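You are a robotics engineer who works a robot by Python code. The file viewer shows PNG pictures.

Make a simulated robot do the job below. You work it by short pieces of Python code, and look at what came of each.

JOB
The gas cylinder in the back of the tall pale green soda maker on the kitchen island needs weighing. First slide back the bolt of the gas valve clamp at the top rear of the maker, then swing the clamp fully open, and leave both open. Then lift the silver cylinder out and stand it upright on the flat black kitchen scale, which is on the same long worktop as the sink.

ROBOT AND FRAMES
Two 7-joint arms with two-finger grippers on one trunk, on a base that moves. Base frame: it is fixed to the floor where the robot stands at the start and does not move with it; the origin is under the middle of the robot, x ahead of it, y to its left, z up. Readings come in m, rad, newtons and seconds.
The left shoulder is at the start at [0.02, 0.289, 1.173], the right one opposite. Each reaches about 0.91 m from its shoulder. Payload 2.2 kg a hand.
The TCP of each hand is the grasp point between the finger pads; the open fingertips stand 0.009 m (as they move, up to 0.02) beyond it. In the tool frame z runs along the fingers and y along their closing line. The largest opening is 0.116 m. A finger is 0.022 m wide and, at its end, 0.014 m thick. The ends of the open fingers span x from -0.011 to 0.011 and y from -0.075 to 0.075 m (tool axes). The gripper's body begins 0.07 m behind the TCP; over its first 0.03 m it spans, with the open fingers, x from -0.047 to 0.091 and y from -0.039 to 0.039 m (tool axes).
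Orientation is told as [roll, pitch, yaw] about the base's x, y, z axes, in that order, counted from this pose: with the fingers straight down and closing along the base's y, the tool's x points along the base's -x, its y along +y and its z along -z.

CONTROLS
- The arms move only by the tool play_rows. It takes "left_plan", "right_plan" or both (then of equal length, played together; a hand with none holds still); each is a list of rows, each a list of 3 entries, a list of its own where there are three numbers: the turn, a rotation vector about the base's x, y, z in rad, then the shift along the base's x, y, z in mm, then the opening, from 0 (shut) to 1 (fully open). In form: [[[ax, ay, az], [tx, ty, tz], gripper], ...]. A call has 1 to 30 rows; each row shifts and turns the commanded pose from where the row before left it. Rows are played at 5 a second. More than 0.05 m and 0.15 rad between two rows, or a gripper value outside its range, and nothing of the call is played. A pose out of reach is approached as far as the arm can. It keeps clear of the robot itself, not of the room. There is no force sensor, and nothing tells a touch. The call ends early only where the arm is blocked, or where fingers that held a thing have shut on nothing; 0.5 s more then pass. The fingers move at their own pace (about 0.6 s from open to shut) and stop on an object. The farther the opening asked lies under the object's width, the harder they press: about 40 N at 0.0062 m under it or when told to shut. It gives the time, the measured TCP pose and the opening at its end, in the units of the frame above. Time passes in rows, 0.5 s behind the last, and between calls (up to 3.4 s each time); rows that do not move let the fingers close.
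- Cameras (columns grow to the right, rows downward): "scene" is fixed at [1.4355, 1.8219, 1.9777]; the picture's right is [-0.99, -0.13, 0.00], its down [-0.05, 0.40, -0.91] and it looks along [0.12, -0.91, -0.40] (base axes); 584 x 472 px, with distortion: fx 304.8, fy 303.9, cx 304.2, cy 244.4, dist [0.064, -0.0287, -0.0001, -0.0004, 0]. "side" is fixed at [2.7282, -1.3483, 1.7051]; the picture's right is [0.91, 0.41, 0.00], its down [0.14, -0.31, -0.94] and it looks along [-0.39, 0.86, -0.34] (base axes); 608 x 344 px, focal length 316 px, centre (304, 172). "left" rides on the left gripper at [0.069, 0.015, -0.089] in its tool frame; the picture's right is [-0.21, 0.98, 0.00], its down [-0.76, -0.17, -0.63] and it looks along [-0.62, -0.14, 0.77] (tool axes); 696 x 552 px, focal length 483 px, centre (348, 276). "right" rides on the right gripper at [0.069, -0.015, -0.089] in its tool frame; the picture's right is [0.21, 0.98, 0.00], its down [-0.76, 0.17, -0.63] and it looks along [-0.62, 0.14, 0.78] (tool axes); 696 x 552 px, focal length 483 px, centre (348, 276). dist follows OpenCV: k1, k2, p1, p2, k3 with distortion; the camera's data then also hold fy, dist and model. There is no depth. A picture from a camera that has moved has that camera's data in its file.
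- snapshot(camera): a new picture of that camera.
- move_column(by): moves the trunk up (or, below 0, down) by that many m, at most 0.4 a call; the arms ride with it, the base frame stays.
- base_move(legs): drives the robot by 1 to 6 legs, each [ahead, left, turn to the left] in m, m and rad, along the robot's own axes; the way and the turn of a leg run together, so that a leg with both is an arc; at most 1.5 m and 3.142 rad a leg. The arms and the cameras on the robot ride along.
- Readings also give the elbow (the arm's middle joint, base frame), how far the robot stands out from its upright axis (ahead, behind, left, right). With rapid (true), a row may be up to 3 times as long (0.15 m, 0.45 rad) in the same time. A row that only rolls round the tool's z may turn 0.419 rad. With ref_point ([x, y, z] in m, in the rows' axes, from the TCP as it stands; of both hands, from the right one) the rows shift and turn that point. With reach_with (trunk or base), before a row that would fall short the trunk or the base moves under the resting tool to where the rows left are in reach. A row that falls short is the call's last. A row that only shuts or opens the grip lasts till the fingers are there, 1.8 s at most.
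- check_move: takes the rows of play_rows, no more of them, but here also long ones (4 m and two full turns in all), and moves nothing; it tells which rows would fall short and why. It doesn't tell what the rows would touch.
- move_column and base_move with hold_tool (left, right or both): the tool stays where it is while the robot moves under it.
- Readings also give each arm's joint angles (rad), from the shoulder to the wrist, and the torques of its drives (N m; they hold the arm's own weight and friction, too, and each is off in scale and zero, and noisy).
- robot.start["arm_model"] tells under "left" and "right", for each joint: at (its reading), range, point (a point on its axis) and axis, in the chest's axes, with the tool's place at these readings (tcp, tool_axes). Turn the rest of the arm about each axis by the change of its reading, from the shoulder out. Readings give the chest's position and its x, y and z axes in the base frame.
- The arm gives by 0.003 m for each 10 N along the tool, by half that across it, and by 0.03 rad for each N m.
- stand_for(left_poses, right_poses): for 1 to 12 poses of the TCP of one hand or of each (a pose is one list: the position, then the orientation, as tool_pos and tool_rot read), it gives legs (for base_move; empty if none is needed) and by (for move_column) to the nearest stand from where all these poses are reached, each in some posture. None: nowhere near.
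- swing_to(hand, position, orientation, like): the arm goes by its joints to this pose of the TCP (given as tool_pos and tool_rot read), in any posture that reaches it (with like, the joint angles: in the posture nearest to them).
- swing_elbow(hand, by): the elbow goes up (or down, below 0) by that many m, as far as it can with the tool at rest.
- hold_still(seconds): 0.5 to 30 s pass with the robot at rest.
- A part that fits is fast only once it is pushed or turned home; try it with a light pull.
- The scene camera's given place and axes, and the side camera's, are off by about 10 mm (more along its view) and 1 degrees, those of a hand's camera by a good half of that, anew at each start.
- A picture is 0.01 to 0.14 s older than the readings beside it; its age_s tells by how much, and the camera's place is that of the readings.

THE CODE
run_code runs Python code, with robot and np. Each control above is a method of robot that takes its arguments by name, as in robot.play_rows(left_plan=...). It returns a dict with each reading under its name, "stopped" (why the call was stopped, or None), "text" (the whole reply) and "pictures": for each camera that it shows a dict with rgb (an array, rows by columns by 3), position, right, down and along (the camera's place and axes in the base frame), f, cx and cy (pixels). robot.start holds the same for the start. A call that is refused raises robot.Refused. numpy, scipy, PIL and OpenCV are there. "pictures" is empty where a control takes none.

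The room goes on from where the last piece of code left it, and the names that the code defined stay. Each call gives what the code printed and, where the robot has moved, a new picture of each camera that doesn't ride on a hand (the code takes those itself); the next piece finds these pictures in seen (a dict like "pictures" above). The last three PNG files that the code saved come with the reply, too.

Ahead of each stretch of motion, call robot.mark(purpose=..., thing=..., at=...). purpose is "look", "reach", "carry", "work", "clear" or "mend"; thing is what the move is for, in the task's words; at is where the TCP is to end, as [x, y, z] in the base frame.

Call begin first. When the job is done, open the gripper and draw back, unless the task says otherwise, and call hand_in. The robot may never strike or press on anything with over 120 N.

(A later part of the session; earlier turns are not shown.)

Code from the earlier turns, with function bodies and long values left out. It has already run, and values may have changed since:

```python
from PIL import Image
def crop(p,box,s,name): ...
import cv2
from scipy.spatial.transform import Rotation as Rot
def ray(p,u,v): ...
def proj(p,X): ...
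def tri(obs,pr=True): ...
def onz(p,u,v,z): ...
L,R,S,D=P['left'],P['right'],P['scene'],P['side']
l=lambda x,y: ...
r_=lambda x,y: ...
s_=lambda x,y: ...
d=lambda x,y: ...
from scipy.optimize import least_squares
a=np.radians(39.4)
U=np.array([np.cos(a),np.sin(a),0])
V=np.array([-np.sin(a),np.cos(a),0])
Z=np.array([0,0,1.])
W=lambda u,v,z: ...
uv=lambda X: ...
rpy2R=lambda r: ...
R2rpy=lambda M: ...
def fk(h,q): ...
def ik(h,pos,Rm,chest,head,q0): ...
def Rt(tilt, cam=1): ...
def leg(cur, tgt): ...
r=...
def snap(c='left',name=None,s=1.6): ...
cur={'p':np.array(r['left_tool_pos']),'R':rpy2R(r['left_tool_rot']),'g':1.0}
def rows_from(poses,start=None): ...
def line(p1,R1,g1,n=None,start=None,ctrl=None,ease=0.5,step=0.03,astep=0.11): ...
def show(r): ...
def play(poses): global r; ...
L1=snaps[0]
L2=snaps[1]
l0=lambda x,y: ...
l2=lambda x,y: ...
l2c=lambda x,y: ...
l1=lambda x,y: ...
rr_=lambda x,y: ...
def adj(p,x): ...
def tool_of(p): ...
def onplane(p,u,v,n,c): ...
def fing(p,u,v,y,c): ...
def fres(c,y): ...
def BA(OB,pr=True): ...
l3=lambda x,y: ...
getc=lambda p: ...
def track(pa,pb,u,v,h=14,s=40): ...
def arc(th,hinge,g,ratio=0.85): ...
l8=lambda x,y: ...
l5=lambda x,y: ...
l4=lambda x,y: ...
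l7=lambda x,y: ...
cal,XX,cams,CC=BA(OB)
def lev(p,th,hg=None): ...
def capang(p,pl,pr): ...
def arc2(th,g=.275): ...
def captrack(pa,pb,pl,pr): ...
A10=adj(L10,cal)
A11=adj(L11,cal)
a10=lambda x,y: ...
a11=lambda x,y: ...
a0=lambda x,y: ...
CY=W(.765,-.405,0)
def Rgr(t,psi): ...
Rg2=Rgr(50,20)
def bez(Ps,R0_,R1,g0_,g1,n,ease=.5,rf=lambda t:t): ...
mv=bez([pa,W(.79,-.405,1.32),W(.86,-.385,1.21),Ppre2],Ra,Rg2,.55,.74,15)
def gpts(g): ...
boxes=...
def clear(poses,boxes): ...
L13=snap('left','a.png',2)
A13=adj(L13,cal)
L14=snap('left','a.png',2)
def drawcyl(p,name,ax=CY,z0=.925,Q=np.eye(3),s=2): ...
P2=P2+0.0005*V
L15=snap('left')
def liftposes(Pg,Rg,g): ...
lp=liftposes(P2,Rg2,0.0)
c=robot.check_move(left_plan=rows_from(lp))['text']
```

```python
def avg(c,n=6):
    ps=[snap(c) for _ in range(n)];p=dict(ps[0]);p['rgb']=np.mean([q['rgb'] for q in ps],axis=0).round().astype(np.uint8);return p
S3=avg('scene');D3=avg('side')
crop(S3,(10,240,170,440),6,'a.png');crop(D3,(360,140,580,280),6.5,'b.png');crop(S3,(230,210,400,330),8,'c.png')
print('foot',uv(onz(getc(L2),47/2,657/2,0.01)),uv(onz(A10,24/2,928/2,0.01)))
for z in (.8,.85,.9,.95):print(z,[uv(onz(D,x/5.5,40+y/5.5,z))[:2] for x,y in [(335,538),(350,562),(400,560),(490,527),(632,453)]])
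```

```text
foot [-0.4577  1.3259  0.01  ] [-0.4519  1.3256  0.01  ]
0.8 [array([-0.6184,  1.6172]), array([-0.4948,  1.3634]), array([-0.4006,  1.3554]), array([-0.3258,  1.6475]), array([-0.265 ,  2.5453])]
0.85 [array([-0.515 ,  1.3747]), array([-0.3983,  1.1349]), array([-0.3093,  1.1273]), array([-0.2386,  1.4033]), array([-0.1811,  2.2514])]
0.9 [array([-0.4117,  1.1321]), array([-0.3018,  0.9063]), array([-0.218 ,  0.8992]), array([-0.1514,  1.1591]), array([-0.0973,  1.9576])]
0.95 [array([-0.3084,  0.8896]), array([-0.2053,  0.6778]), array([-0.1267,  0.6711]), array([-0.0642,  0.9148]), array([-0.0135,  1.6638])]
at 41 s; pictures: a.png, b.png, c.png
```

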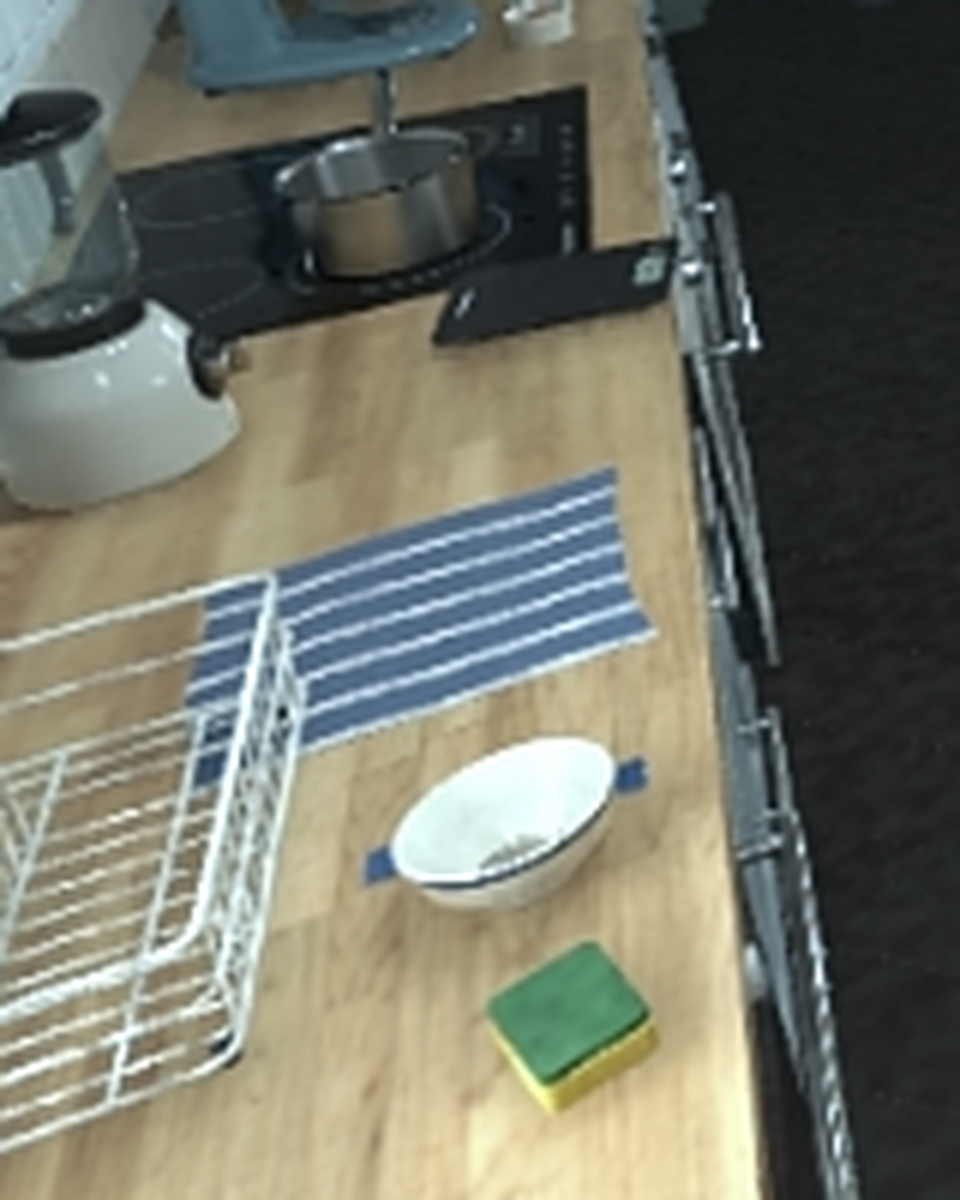

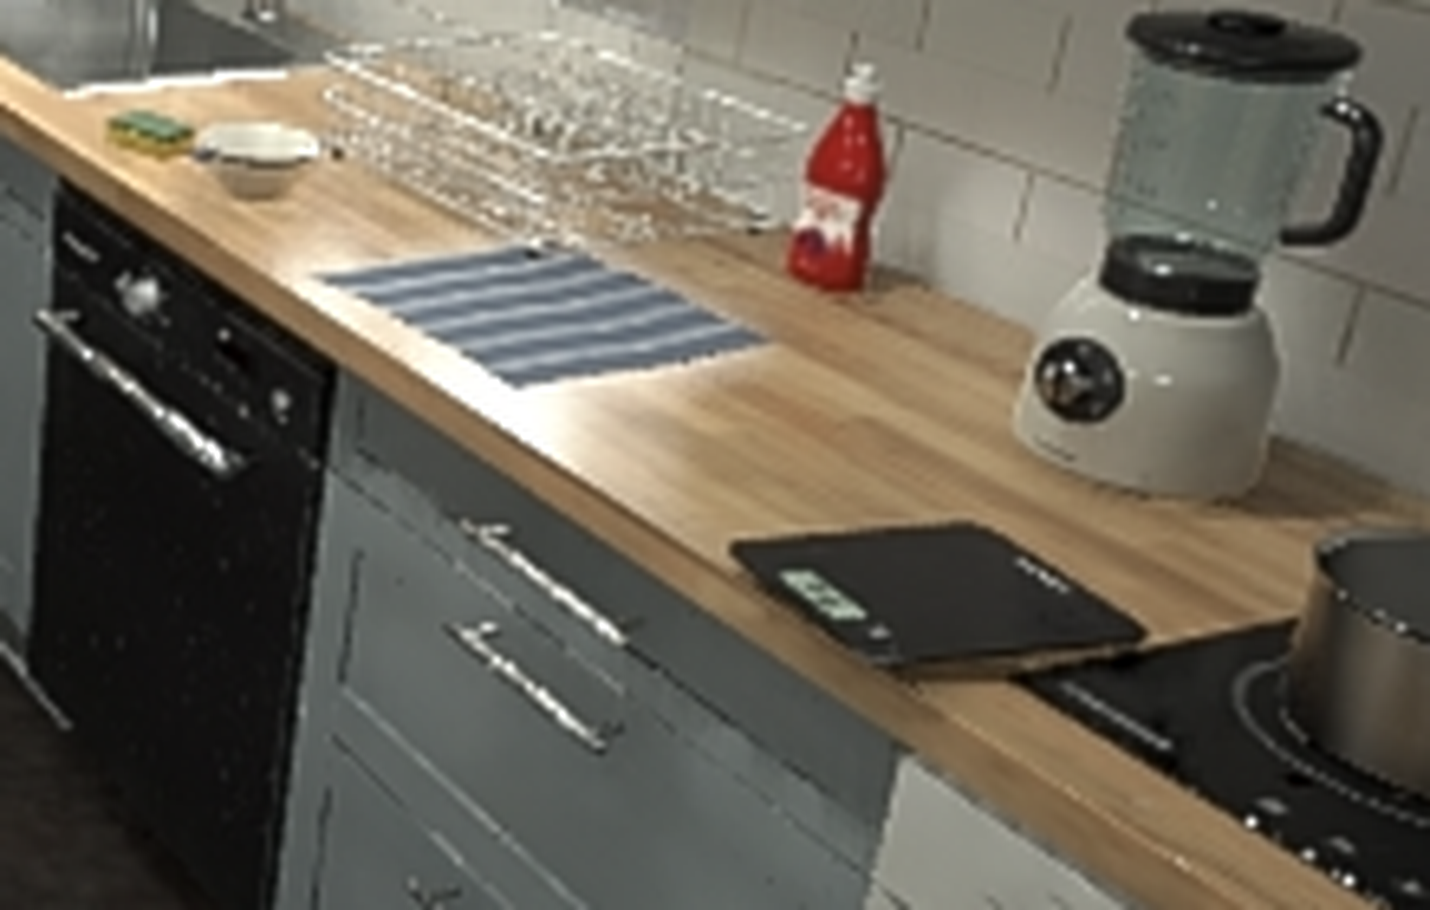

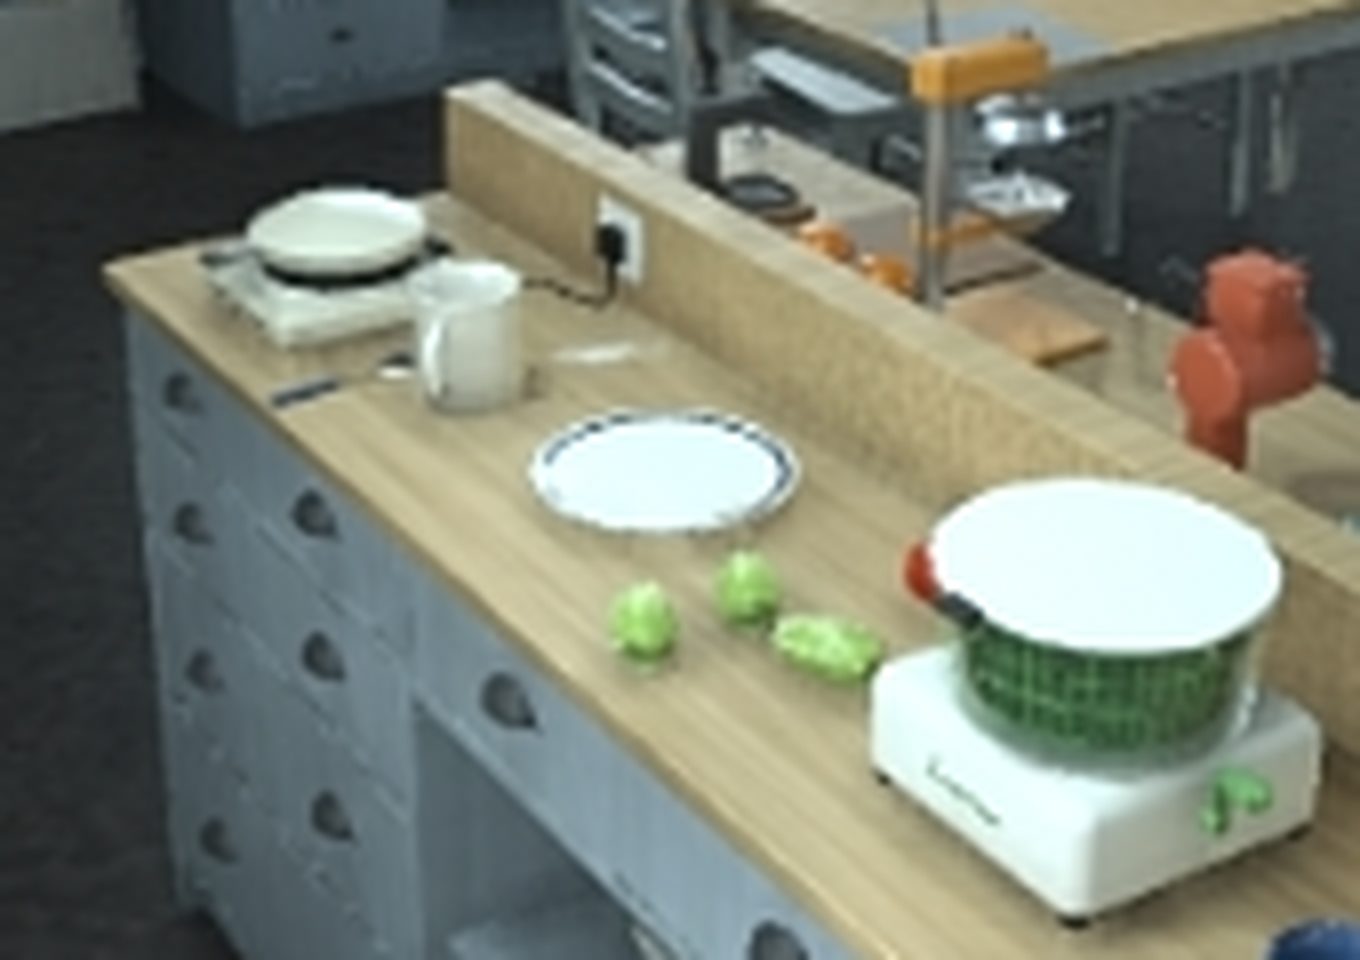

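```python
sa=lambda x,y:(10+x/6,240+y/6);db=lambda x,y:(360+x/6.5,140+y/6.5);sc=lambda x,y:(230+x/8,210+y/8);s25=lambda x,y:(x/2.5,y/2.5);d26=lambda x,y:(x/2.6,y/2.6);d55=lambda x,y:(x/5.5,40+y/5.5);s6=lambda x,y:(410+x/6,210+y/6)
A1=getc(L1)
print('press',uv(onz(A1,449/1.6,574/1.6,.912)),uv(onz(A1,623/1.6,605/1.6,.912)),uv(onz(A1,428/1.6,657/1.6,.912)))
COM={'towel1':(sa(657,634),db(312,276)),'towel2':(sa(615,467),db(518,389)),'towel3':(sa(205,595),db(770,343)),'sponge':(sa(568,1010),db(152,124)),'bowl':(sa(503,810),db(257,143)),
'scA':(sa(433,341),db(970,521)),'scB':(sa(668,292),db(728,543)),'scC':(sa(673,238),db(872,664)),'disp':(sa(650,268),db(821,595)),'knobB':(sa(222,362),db(1070,382)),'lid':(sa(45,120),db(1243,35)),
'islN':(s25(1237,1168),d26(610,377)),'islF':(sc(103,265),d26(762,886)),'plate':(sc(665,472),d26(537,573)),'veg1':(sc(645,622),d26(619,505)),'veg2':(sc(748,588),d26(570,510)),'veg3':(sc(828,647),d26(568,491)),'plug':(sc(610,243),d26(398,677)),
'divN1':(s6(945,990),d55(1006,521)),'divN2':(s6(993,957),d55(965,523)),'divF':(sc(446,94),d26(305,886))}
KN=[(W(.6526,-.4047,1.242),(436+712/24,246+178/24),(90+315/9,110+182/9)),(W(.799,-.324,1.3245),None,d55(814,413)),(W(.733,-.405,1.277),None,d55(752,466)),(W(.5545,-.333,.921),(400+617/8,220+657/8),None),(W(.737,-.462,1.1995),(436+232/24,246+335/24),None),
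(onz(A1,623/1.6,605/1.6,.912),None,d55(718,1042)),(onz(A1,428/1.6,657/1.6,.912),None,d55(360,1186)),(onz(A1,449/1.6,574/1.6,.912),sc(1107,335),None)]
def fitfix(COM,KN):
    ks=list(COM);X0=np.array([tri([(S,*COM[k][0]),(D,*COM[k][1])],False) for k in ks])
    def f(x):
        s_,d_=adj(S,x[:6]),adj(D,x[6:12]);X=dict(zip(ks,x[12:].reshape(-1,3)));res=[]
        for k in ks:res+=list(proj(s_,X[k])-COM[k][0])+list(proj(d_,X[k])-COM[k][1])
        for Xk,a_,b_ in KN:
            if a_:res+=list(proj(s_,Xk)-a_)
            if b_:res+=list(proj(d_,Xk)-b_)
        res=list(np.array(res)/.6)
        res+=[(X['islN'][2]-.9)/.004,(X['islF'][2]-.9)/.004,(X['divN1'][2]-1.042)/.004,(X['divF'][2]-1.042)/.004,(X['divN2']@U-.896)/.005,(X['towel1'][2]-X['towel3'][2])/.003,(X['scA'][2]-X['scC'][2])/.002,(X['scA'][2]-X['scB'][2])/.002]
        return np.r_[res,x[:12]/np.tile([.015]*3+[.01,.01,.02],2)]
    s=least_squares(f,np.r_[np.zeros(12),X0.ravel()],x_scale=.01,loss='soft_l1');print(s.cost,s.x[:12])
    X=dict(zip(ks,s.x[12:].reshape(-1,3)));return adj(S,s.x[:6]),adj(D,s.x[6:12]),X,s
SS,DD,XF,sol=fitfix(COM,KN)
for k in XF:print(k,uv(XF[k]))
print(np.round(sol.fun,1))
print('work edge',uv(onz(SS,*s25(350,1179),.9)),uv(onz(SS,*s25(290,590),.9)),uv(onz(DD,*d26(823,332),.9)),uv(onz(DD,*db(600,490),.9)))
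print('fridge',uv(onz(DD,*d26(810,497),0)),uv(onz(DD,*d26(772,457),0)),'cab',uv(onz(DD,*d26(630,428),0)))
print('handles',uv(tri([(SS,*sa(770,712)),(DD,*db(228,470))])),uv(onplane(DD,*d26(765,365),V,1.6)))
print('isl end',uv(onz(SS,*s25(1459,962),.9)))
for z in (.8,.85,.9,.95):print(z,[uv(onz(DD,x/5.5,40+y/5.5,z))[:2] for x,y in [(335,538),(350,562),(400,560),(490,527),(632,453)]])
print('foot px',proj(DD,W(-.455,1.326,.01))*5.5-[0,220])
for px in [(468,560),(575,720),(512,600),(512,840)]:print([uv(onplane(DD,*d55(*px),U,uu)) for uu in (-.25,-.3,-.35)])
print('wheel',uv(onz(DD,*d55(165,1175),.12)),uv(onz(DD,*d55(225,1105),.22)))
```

```text
press [ 0.5816 -1.2465  0.912 ] [ 0.8007 -1.244   0.912 ] [ 0.5866 -1.4173  0.912 ]
21.337044224051755 [ 0.0222 -0.0204  0.0087 -0.0038 -0.0001 -0.028  -0.0038  0.0088  0.0105  0.0048  0.0076 -0.0094]
towel1 [ 2.4503 -1.0834  0.9071]
towel2 [ 2.4741 -1.3777  0.9083]
towel3 [ 2.779  -1.3525  0.9074]
sponge [ 2.5063 -0.6553  0.9374]
bowl [ 2.5381 -0.8374  0.9685]
scA [ 2.6262 -1.7093  0.9255]
scB [ 2.4139 -1.6912  0.9267]
scC [ 2.399  -1.8425  0.9237]
disp [ 2.4271 -1.7675  0.926 ]
knobB [ 2.7789 -1.6435  0.9929]
lid [ 2.835  -1.6654  1.279 ]
islN [1.4102 0.2528 0.9018]
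islF [ 1.413  -2.0835  0.9006]
plate [ 1.1582 -1.2519  0.9122]
veg1 [ 1.3399 -1.0002  0.9297]
veg2 [ 1.2318 -1.0006  0.9303]
veg3 [ 1.2307 -0.8853  0.9303]
plug [ 0.973  -1.6507  0.978 ]
divN1 [0.9524 0.2394 1.0441]
divN2 [0.8934 0.2426 1.045 ]
divF [ 0.9622 -2.0791  1.036 ]
[-0.6 -0.3 -0.9  0.3 -0.2 -0.2 -0.2  0.2  0.6  0.6  0.7 -0.6 -0.  -0.  -0.   0.   0.3  0.2  0.5 -0.3  0.5  0.7  0.4 -0.3 -0.3  0.4 -0.3  0.8  0.9
 -0.3  0.5 -1.6  0.1  0.1  0.1 -0.1 -0.1 -0.1 -0.1  0.1 -0.6 -4.2 -0.5  1.8  0.   0.   0.1  0.8  0.   0.2 -0.   0.  -0.3  0.2 -0.2 -0.1 -0.5  0.3
 -0.5 -0.2  0.1 -0.1  0.1  0.   0.1 -0.1  0.1  0.1  0.1 -0.1  0.   0.  -0.2  0.4 -0.7 -0.1 -0.1  0.1  0.3 -0.3 -1.6 -0.4 -0.2 -0.2 -0.2 -0.2 -0.2
 -0.3  0.2 -0.4  0.2 -0.8 -0.  -1.   0.4 -0.3  0.1  0.3  0.5  2.5  2.8  1.5  0.5  0.1  0.5 -1.5 -0.5 -0.1  0.9 -0.6  1.5 -1.4  0.6 -0.4 -0.  -1.4
 -0.3  0.6  0.7  0.5  0.8 -0.5]
work edge [ 2.415  -0.3514  0.9   ] [ 2.4101 -2.9693  0.9   ] [2.4217 0.8025 0.9   ] [ 2.4241 -1.5475  0.9   ]
fridge [ 2.4096  0.9644 -0.    ] [2.3691 1.5925 0.    ] cab [1.6187 2.3791 0.    ]
[2.5513 0.6275 0.733 ] [array([4.6, 0.8]), array([ 3.4, -1.4])]
handles [ 2.3697 -1.1345  0.733 ] [2.3386 1.6    0.5555]
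isl end [0.7539 0.2564 0.9   ]
0.8 [array([-0.5752,  1.6343]), array([-0.4535,  1.3763]), array([-0.3581,  1.364 ]), array([-0.2777,  1.6498]), array([-0.2028,  2.5334])]
0.85 [array([-0.4737,  1.389 ]), array([-0.3588,  1.1454]), array([-0.2686,  1.1337]), array([-0.1927,  1.4037]), array([-0.122 ,  2.2383])]
0.9 [array([-0.3722,  1.1438]), array([-0.2641,  0.9144]), array([-0.1792,  0.9035]), array([-0.1078,  1.1576]), array([-0.0411,  1.9431])]
0.95 [array([-0.2707,  0.8985]), array([-0.1693,  0.6835]), array([-0.0897,  0.6732]), array([-0.0228,  0.9115]), array([0.0397, 1.648 ])]
foot px [434.466  912.7287]
[array([-0.25  ,  1.4074,  0.7809]), array([-0.3   ,  1.5468,  0.7504]), array([-0.35  ,  1.6862,  0.7198])]
[array([-0.25  ,  1.8027,  0.2802]), array([-0.3   ,  1.9553,  0.233 ]), array([-0.35  ,  2.1078,  0.1858])]
[array([-0.25  ,  1.5933,  0.6417]), array([-0.3   ,  1.7389,  0.6064]), array([-0.35  ,  1.8845,  0.5712])]
[array([-0.25  ,  1.2697,  0.1842]), array([-0.3   ,  1.4045,  0.1338]), array([-0.35  ,  1.5394,  0.0833])]
wheel [-0.4038  0.1033  0.12  ] [-0.305   0.1192  0.22  ]
at 41 s; pictures: none, as the robot has not moved
```

```python
print('brass bowl',uv(tri([(SS,*s6(865,660)),(DD,*d55(792,527))])),uv(onz(SS,*s6(865,660),1.04)),'cup',uv(onz(SS,*s6(585,680),.9)))
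HD=a-np.pi/2
c0=r['robot x, y, heading'];T=W(.03,.27,0);lg=leg(c0,(T[0],T[1],HD));print(c0,lg)
def along(c0,lg,t):
    dh=lg[2]*t
    M=np.array([[np.sin(dh),np.cos(dh)-1],[1-np.cos(dh),np.sin(dh)]])/lg[2] if abs(lg[2])>1e-6 else np.eye(2)*t
    dd=Rot.from_euler('z',c0[2]).apply([*(M@lg[:2]),0]);return np.array([c0[0]+dd[0],c0[1]+dd[1],0]),dh
for t in np.linspace(0,1,6):
    b_,dh=along(c0,lg,t);Q=Rot.from_euler('z',dh).as_matrix();p_=b_+Q@(cur['p']-[c0[0],c0[1],0])
    print(uv(b_),uv(p_),uv(b_+Q@(np.array(r['right_tool_pos'])-[c0[0],c0[1],0])),clear([(p_,Q@cur['R'],.5)],{k:boxes[k] for k in ('col','cap','tab')}))
```

```text
[0.4722 0.4788 1.0884] [array([ 0.5, -0.8]), array([0.4, 0.4])]
brass bowl [0.6688 0.0703 1.0884] [0.5916 0.0479 1.04  ] cup [ 0.5893 -0.1366  0.9   ]
[0.2101, -0.1896, -0.382] [-0.5413194305675467, 0.12602519330862844, -0.5011366015091308]
[ 0.042  -0.2799  0.    ] [ 0.7974 -0.322   1.2453] [ 0.1452 -0.7427  1.4183] {'col': (70, 0), 'cap': (41, 0), 'tab': (56, 0)}
[ 0.0175 -0.1715  0.    ] [ 0.7649 -0.289   1.2453] [ 0.0739 -0.6423  1.4183] {'col': (48, 0), 'cap': (49, 0), 'tab': (54, 0)}
[ 0.004  -0.0612  0.    ] [ 0.7359 -0.2529  1.2453] [ 0.013  -0.5353  1.4183] {'col': (69, 0), 'cap': (83, 0), 'tab': (85, 0)}
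[0.0016 0.0499 0.    ] [ 0.7106 -0.2141  1.2453] [-0.0369 -0.4227  1.4183] {'col': (104, 0), 'cap': (120, 0), 'tab': (121, 0)}
[0.0103 0.1607 0.    ] [ 0.6894 -0.1729  1.2453] [-0.0753 -0.3057  1.4183] {'col': (141, 0), 'cap': (159, 0), 'tab': (161, 0)}
[0.03 0.27 0.  ] [ 0.6723 -0.1299  1.2453] [-0.1018 -0.1855  1.4183] {'col': (182, 0), 'cap': (201, 0), 'tab': (203, 0)}
at 41 s; pictures: none, as the robot has not moved
```

```python
SC=W(2.52,-1.776,.925)
robot.mark(purpose='carry',thing='silver gas cylinder',at=list(SC+.18*Z))
def drive(legs):
    global r
    c0=r['robot x, y, heading'];r=robot.base_move(legs=legs);c1=r['robot x, y, heading']
    Q=Rot.from_euler('z',c1[2]-c0[2]).as_matrix();cur['p']=np.array([c1[0],c1[1],0])+Q@(cur['p']-[c0[0],c0[1],0]);cur['R']=Q@cur['R']
    show(r);print('base',uv([c1[0],c1[1],0]),np.degrees(c1[2]-HD),r['stands out'])
    if r['stopped']:print(r['text'])
drive([lg])
c1=r['robot x, y, heading'];b_=np.array([c1[0],c1[1],0])
Pc=b_+0.47*-V+0.27*U+cur['p'][2]*Z
def Raz(az):return Rgr(50,90+az)   # fingers' azimuth az (deg) left of the -v direction
ps=line(Pc,Raz(-12),0.0,n=15)
print(robot.check_move(left_plan=rows_from(ps))['text'])
q=np.array(r['left_joint angles'])
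for p_,R_,_ in ps[2::3]:
    q,e,el=ik('left',p_,R_,np.array(r['chest position']),c1[2],q);print(uv(p_),np.round(q,2),round(e,3),uv(el))
L17=snap('left','a.png',1.6)
```

```text
t 44.4 stopped None tcp uv [ 0.6688 -0.1249  1.2478] err mm [ 5.1947 -1.2399  2.5144] rot err [ 0.002   0.     -0.0004] w 0.0568
  q [2.269, 1.302, 0.735, 0.967, -0.565, -1.97, -1.979] tau [13.54, -18.17, 11.08, -2.31, 1.93, -1.02, -0.01] elbow [0.6604 0.1516 1.386 ] chest z 1.3303
base [0.0241 0.2806 0.    ] -0.39324376664326677 [0.512, 0.313, 0.863, 0.396]
every row is in reach
[ 0.6075 -0.1337  1.2453] [ 2.39  1.49  0.8   1.34 -0.65 -1.68 -1.58] 0.0 [0.6805 0.2034 1.3559]
[ 0.5247 -0.1484  1.2453] [ 2.43  1.66  0.9   1.77 -0.86 -1.3  -1.05] 0.0 [0.6848 0.246  1.3128]
[ 0.433  -0.1647  1.2453] [ 2.42  1.67  0.91  2.16 -1.29 -0.93 -0.31] 0.0 [0.6847 0.2479 1.3113]
[ 0.3502 -0.1794  1.2453] [ 2.31  1.41  0.95  2.4  -1.95 -0.84  0.72] 0.001 [0.6752 0.183  1.3738]
[ 0.2941 -0.1894  1.2453] [ 2.2   1.12  1.05  2.46 -2.22 -1.07  1.35] 0.0 [0.634  0.0977 1.4278]
at 44 s; pictures: scene, side, a.png
```

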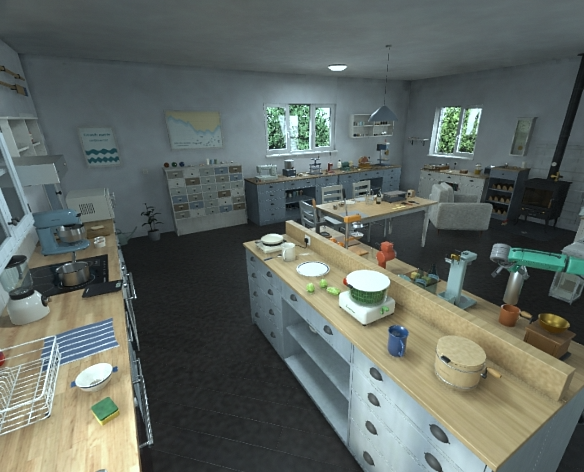

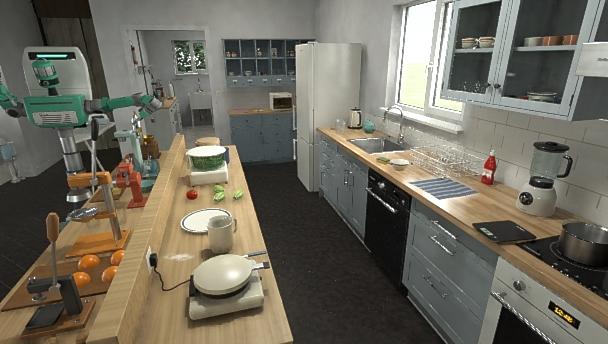

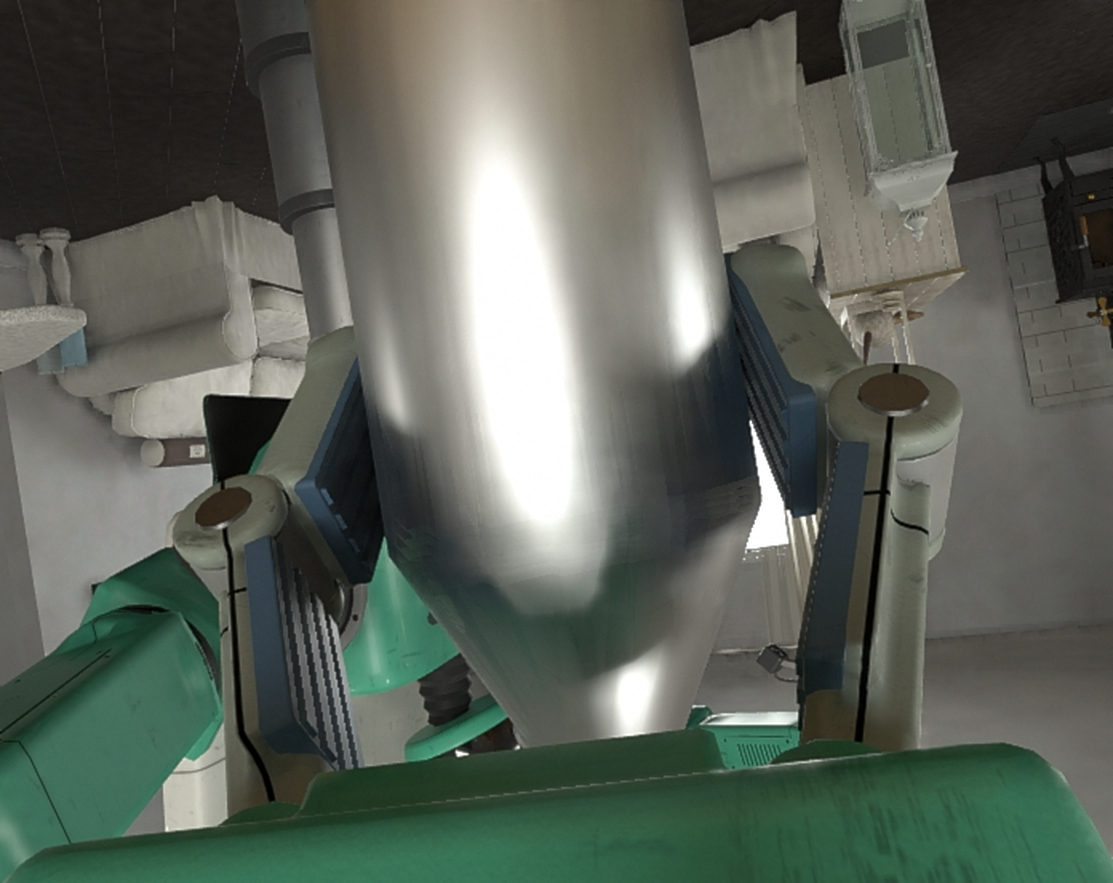

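```python
A17=adj(L17,cal)
print('nose',uv(tri([(A17,80/1.6,325/1.6),(DD,*d55(362,556))])))
print('cab corner',uv(tri([(SS,*s25(86,552)),(DD,*d26(1478,305))])),'hood',uv(tri([(SS,*s25(148,458)),(DD,*d26(1579,200))])))
uc=uv(tri([(SS,*s25(86,552)),(DD,*d26(1478,305))],False))[0]
print(uv(onplane(DD,*d26(1147,253),U,uc)),'hood',uv(tri([(SS,*s25(148,458)),(DD,*d26(1497,196))])),'faucet',uv(onplane(DD,*d26(1020,278),U,2.82)))
for (ah,lf,az) in [(.52,.22,-50),(.5,.15,-60)]:
    ps=line(b_+ah*-V+lf*U+cur['p'][2]*Z,Raz(az),0.0,n=15);q=np.array(r['left_joint angles'])
    for p_,R_,_ in ps[4::5]:
        q,e,el=ik('left',p_,R_,np.array(r['chest position']),c1[2],q);print(uv(p_-b_),np.round(q,2),round(e,3),uv(el-b_))
    for vb,az2 in [(-1.2,-30),(-1.2,-40)]:
        q2=q.copy()
        for z in (1.2,1.105):
            q2,e,el=ik('left',W(2.52,-1.776,z),Raz(az2),W(1.89,vb,1.33),HD,q2);print('   scale',az2,np.round(q2,2),round(e,3),uv(el))
```

```text
[-0.8371  0.5914  0.8887] [array([0.5, 2. ]), array([0.2, 0.5])]
nose [-0.2715  0.9884  0.8887]
[3.2394 0.3599 1.4455] [array([-0.3, -0.4]), array([-0.3,  0.5])]
[3.2473 0.1256 1.6219] [array([-0.5, -1.2]), array([-1.1,  2.1])]
cab corner [ 2.7317 -1.7781  1.4455] hood [ 2.589  -1.9641  1.6219]
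[3.1774 0.191  1.6294] [array([-0. , -0.1]), array([-0.1,  0.1])]
[ 2.7317 -0.9489  1.4414] hood [ 2.5765 -1.8692  1.6294] faucet [ 2.82   -0.2023  1.2695]
[ 0.5152 -0.4386  1.2453] [ 2.38  1.45  0.78  1.51 -0.62 -1.49 -1.46] 0.0 [ 0.6541 -0.0869  1.3653]
[ 0.3443 -0.4857  1.2453] [ 2.42  1.31  0.73  1.96 -0.79 -0.79 -0.84] 0.0 [ 0.6416 -0.1179  1.402 ]
[ 0.22   -0.52    1.2453] [ 2.57  0.74  0.41  2.11 -0.64 -0.13 -0.48] 0.0 [ 0.5304 -0.1971  1.5509]
   scale -30 [ 2.4   1.27  0.45  1.29 -0.5  -0.75 -1.09] 0.001 [ 2.5219 -1.3168  1.4008]
   scale -30 [ 2.07  1.27  0.58  1.25 -0.29 -0.63 -1.34] 0.0 [ 2.5204 -1.3369  1.3681]
   scale -40 [ 2.24  1.22  0.56  1.13 -0.35 -0.95 -1.32] 0.001 [ 2.5145 -1.3409  1.3978]
   scale -40 [ 1.95  1.21  0.65  1.09 -0.17 -0.85 -1.54] 0.0 [ 2.5115 -1.3607  1.3631]
[ 0.4945 -0.4326  1.2453] [ 2.38  1.44  0.78  1.57 -0.61 -1.48 -1.46] 0.0 [ 0.6536 -0.0885  1.367 ]
[ 0.2951 -0.4716  1.2453] [ 2.39  1.22  0.74  2.01 -0.7  -0.75 -0.91] 0.0 [ 0.6293 -0.1415  1.4226]
[ 0.15   -0.5     1.2453] [ 2.47  0.67  0.57  2.11 -0.56 -0.15 -0.59] 0.0 [ 0.5078 -0.2279  1.5471]
   scale -30 [ 2.38  1.28  0.48  1.29 -0.52 -0.76 -1.07] 0.0 [ 2.5227 -1.316   1.3977]
   scale -30 [ 2.05  1.28  0.6   1.25 -0.31 -0.64 -1.32] 0.0 [ 2.521  -1.3359  1.3661]
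   scale -40 [ 2.22  1.23  0.6   1.13 -0.38 -0.95 -1.31] 0.001 [ 2.5154 -1.3399  1.3946]
   scale -40 [ 1.93  1.22  0.68  1.09 -0.2  -0.85 -1.53] 0.0 [ 2.5123 -1.3595  1.3608]
at 44 s; pictures: none, as the robot has not moved
```

```python
ps=line(b_+.48*-V+.22*U+cur['p'][2]*Z,Raz(-66),0.0,n=13)
c=robot.check_move(left_plan=rows_from(ps))['text'];print(c)
if c.startswith('every row'):
    play(ps);print(r['stands out']);D4=snap('side');crop(D4,(0,40,200,260),5,'b.png')
```

```text
every row is in reach
t 48.0 stopped None tcp uv [ 0.249  -0.2012  1.2462] err mm [ 4.9324 -1.7591  0.9144] rot err [ 0.0051 -0.005  -0.003 ] w 0.0568
  q [2.423, 1.038, 0.693, 2.11, -0.787, -0.496, -0.634] tau [16.13, -7.83, 13.82, -3.93, 0.58, 2.07, 0.1] elbow [0.6179 0.1053 1.4693] chest z 1.3307
[0.526, 0.312, 0.678, 0.398]
at 48 s; pictures: scene, side, b.png
```

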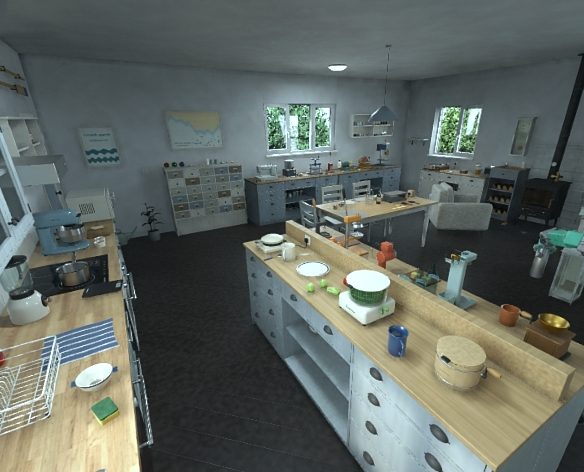

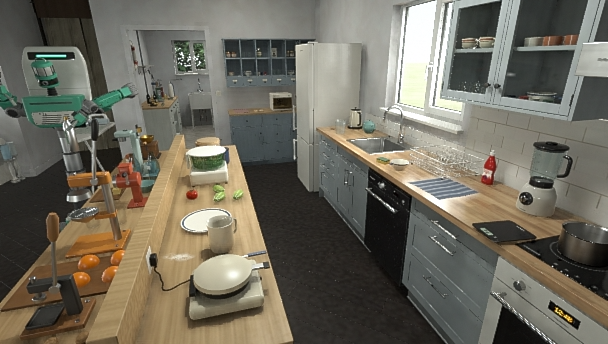

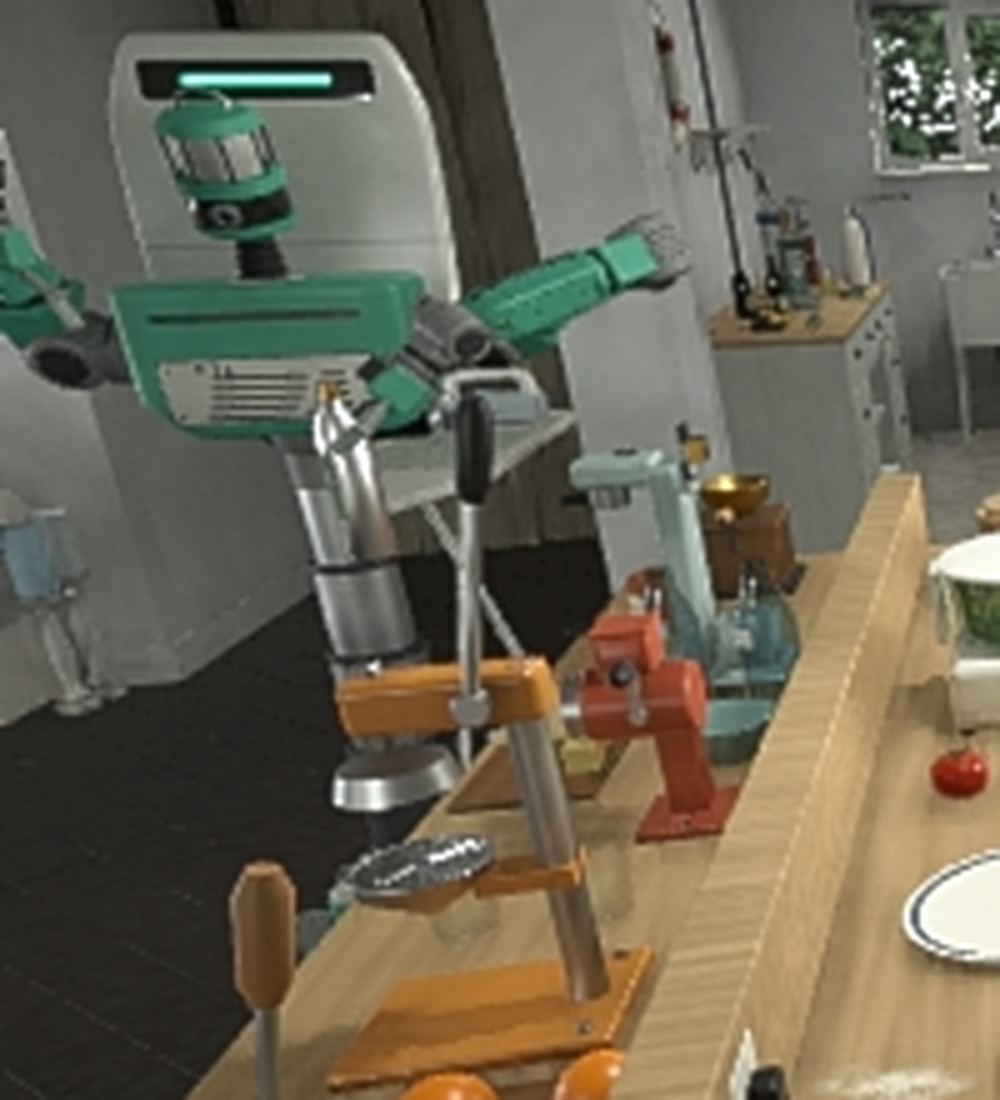

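```python
print('table',uv(onz(SS,*s25(868,552),.75)),uv(onz(SS,*s25(1097,506),.75)),uv(onz(SS,*s25(1058,617),0)))
for z in (0,.3,.6):
    print(z)
    for v_ in (.3,.4,.5,.7):
        print('  ',v_,[tuple(np.round(proj(SS,W(u_,v_,z))).astype(int).tolist()) for u_ in (.3,.6,.9,1.2)])
S4=avg('scene',4);im=S4['rgb'][340:,440:].astype(float);im=(255*(im/255)**.6).astype(np.uint8);Image.fromarray(im).resize((864,792),Image.LANCZOS).save('a.png')
snap('right','b.png',1.5)
crop(D4,(110,20,340,200),6,'c.png')
```

```text
table [-0.1205 -2.4307  0.75  ] [-1.82   -2.3589  0.75  ] [-1.7371 -2.4519  0.    ]
0
   0.3 [(577, 471), (552, 501), (523, 537), (488, 578)]
   0.4 [(597, 486), (573, 519), (544, 557), (509, 602)]
   0.5 [(618, 502), (595, 537), (566, 578), (531, 626)]
   0.7 [(660, 533), (638, 572), (608, 616), (568, 661)]
0.3
   0.3 [(594, 437), (569, 466), (540, 501), (504, 543)]
   0.4 [(617, 451), (593, 483), (564, 522), (528, 568)]
   0.5 [(640, 467), (618, 502), (590, 544), (554, 594)]
   0.7 [(688, 497), (667, 537), (639, 584), (600, 636)]
0.6
   0.3 [(613, 397), (589, 425), (559, 458), (522, 500)]
   0.4 [(639, 411), (615, 442), (587, 479), (550, 526)]
   0.5 [(665, 426), (644, 460), (617, 501), (582, 553)]
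   0.7 [(718, 455), (700, 495), (675, 543), (638, 600)]
at 48 s; pictures: a.png, b.png, c.png
```

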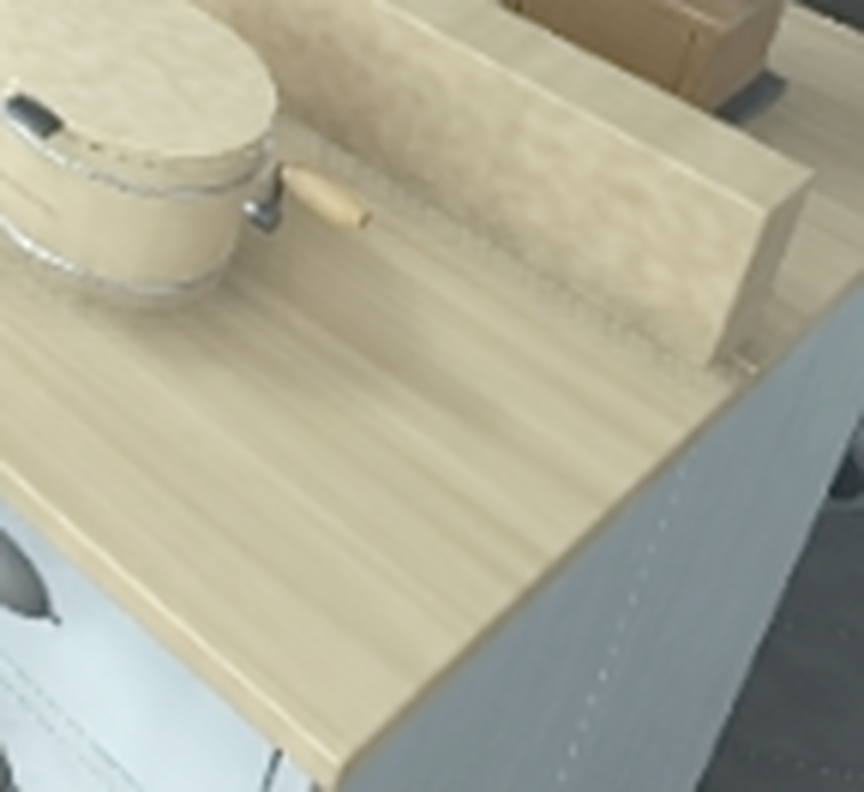

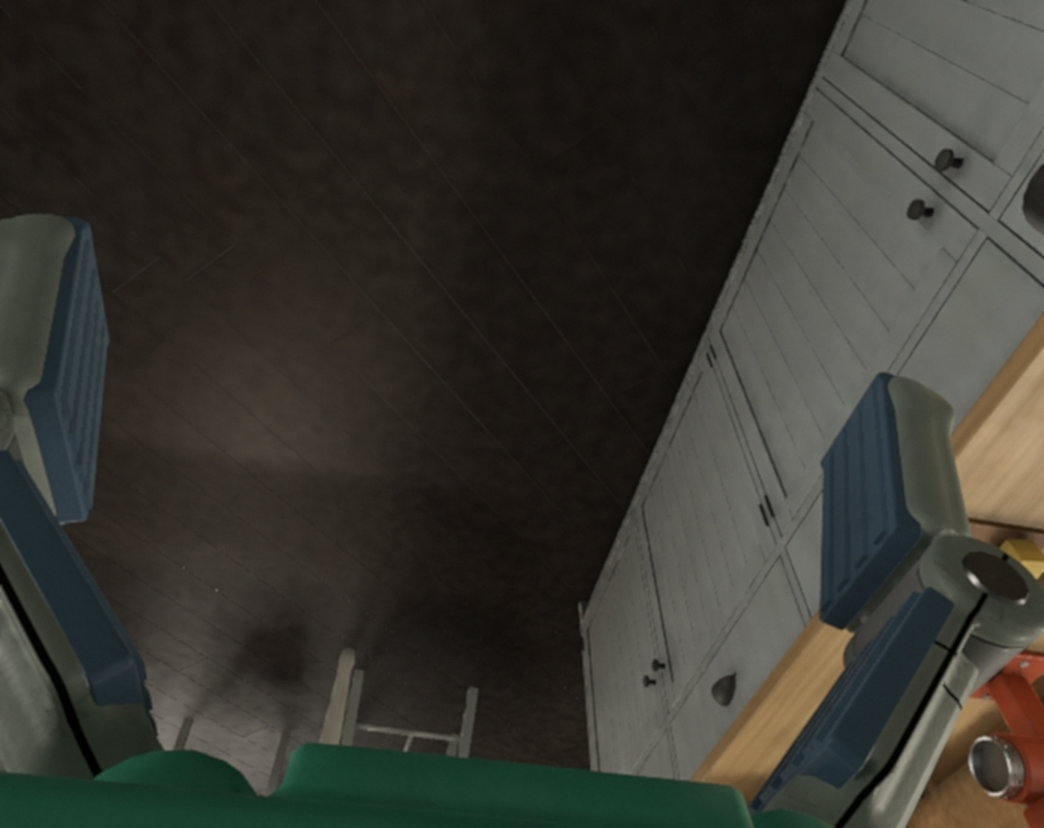

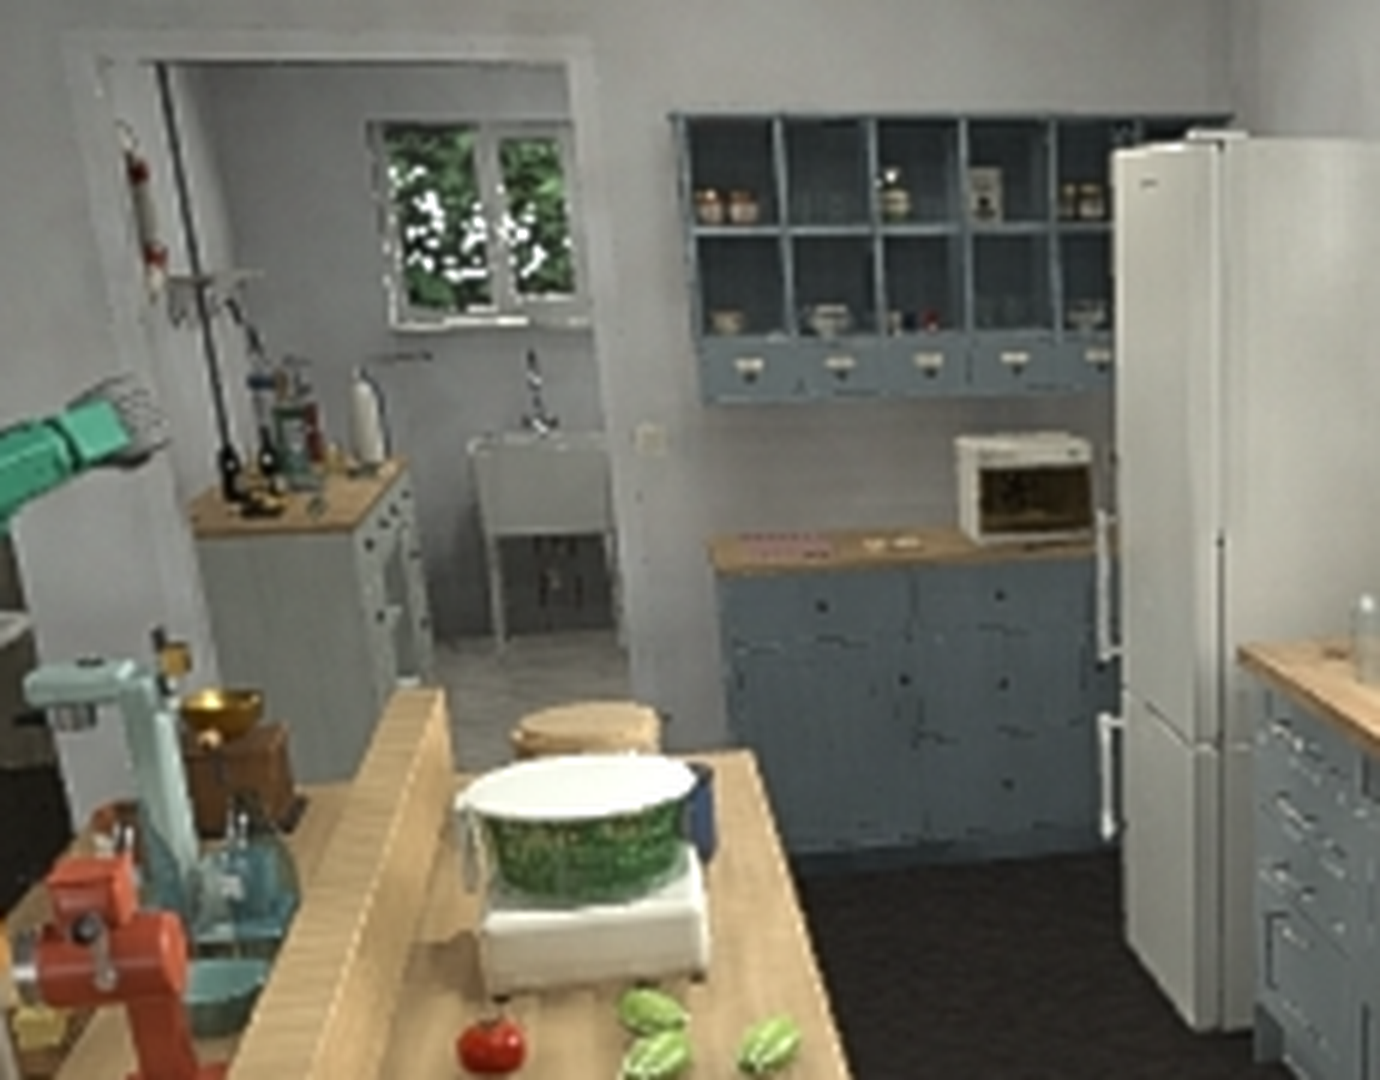

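```python
def route(wps):
    c=tuple(r['robot x, y, heading']);legs=[]
    for u_,v_ in wps:
        T=W(u_,v_,0);t=(T[0],T[1],HD);legs.append(leg(c,t));c=t
    return legs
legs=route([(.03,.60),(.22,.79),(1.68,.79),(1.89,.56)]);print(np.round(legs,3))
robot.mark(purpose='carry',thing='silver gas cylinder',at=list(SC+.18*Z))
drive(legs);L18=snap('left','a.png',1.3);D5=snap('side');crop(D5,(170,30,380,250),5,'b.png');R5=snap('right','c.png',1.6)
```

```text
[[-0.319  0.005  0.007]
 [-0.19   0.19   0.   ]
 [ 0.     1.46   0.   ]
 [ 0.23   0.21   0.   ]]
t 60.8 stopped None tcp uv [2.1075 0.1095 1.246 ] err mm [5.7347 0.4557 0.7144] rot err [ 0.0045 -0.0019  0.0062] w 0.0568
  q [2.423, 1.042, 0.693, 2.108, -0.787, -0.499, -0.637] tau [16.73, -9.26, 13.73, -3.33, 0.48, 2.04, 0.19] elbow [2.4642 0.4238 1.4671] chest z 1.3316
base [1.8733 0.5849 0.    ] 0.638080264592216 [0.526, 0.299, 0.68, 0.396]
at 61 s; pictures: scene, side, a.png, b.png, c.png
```

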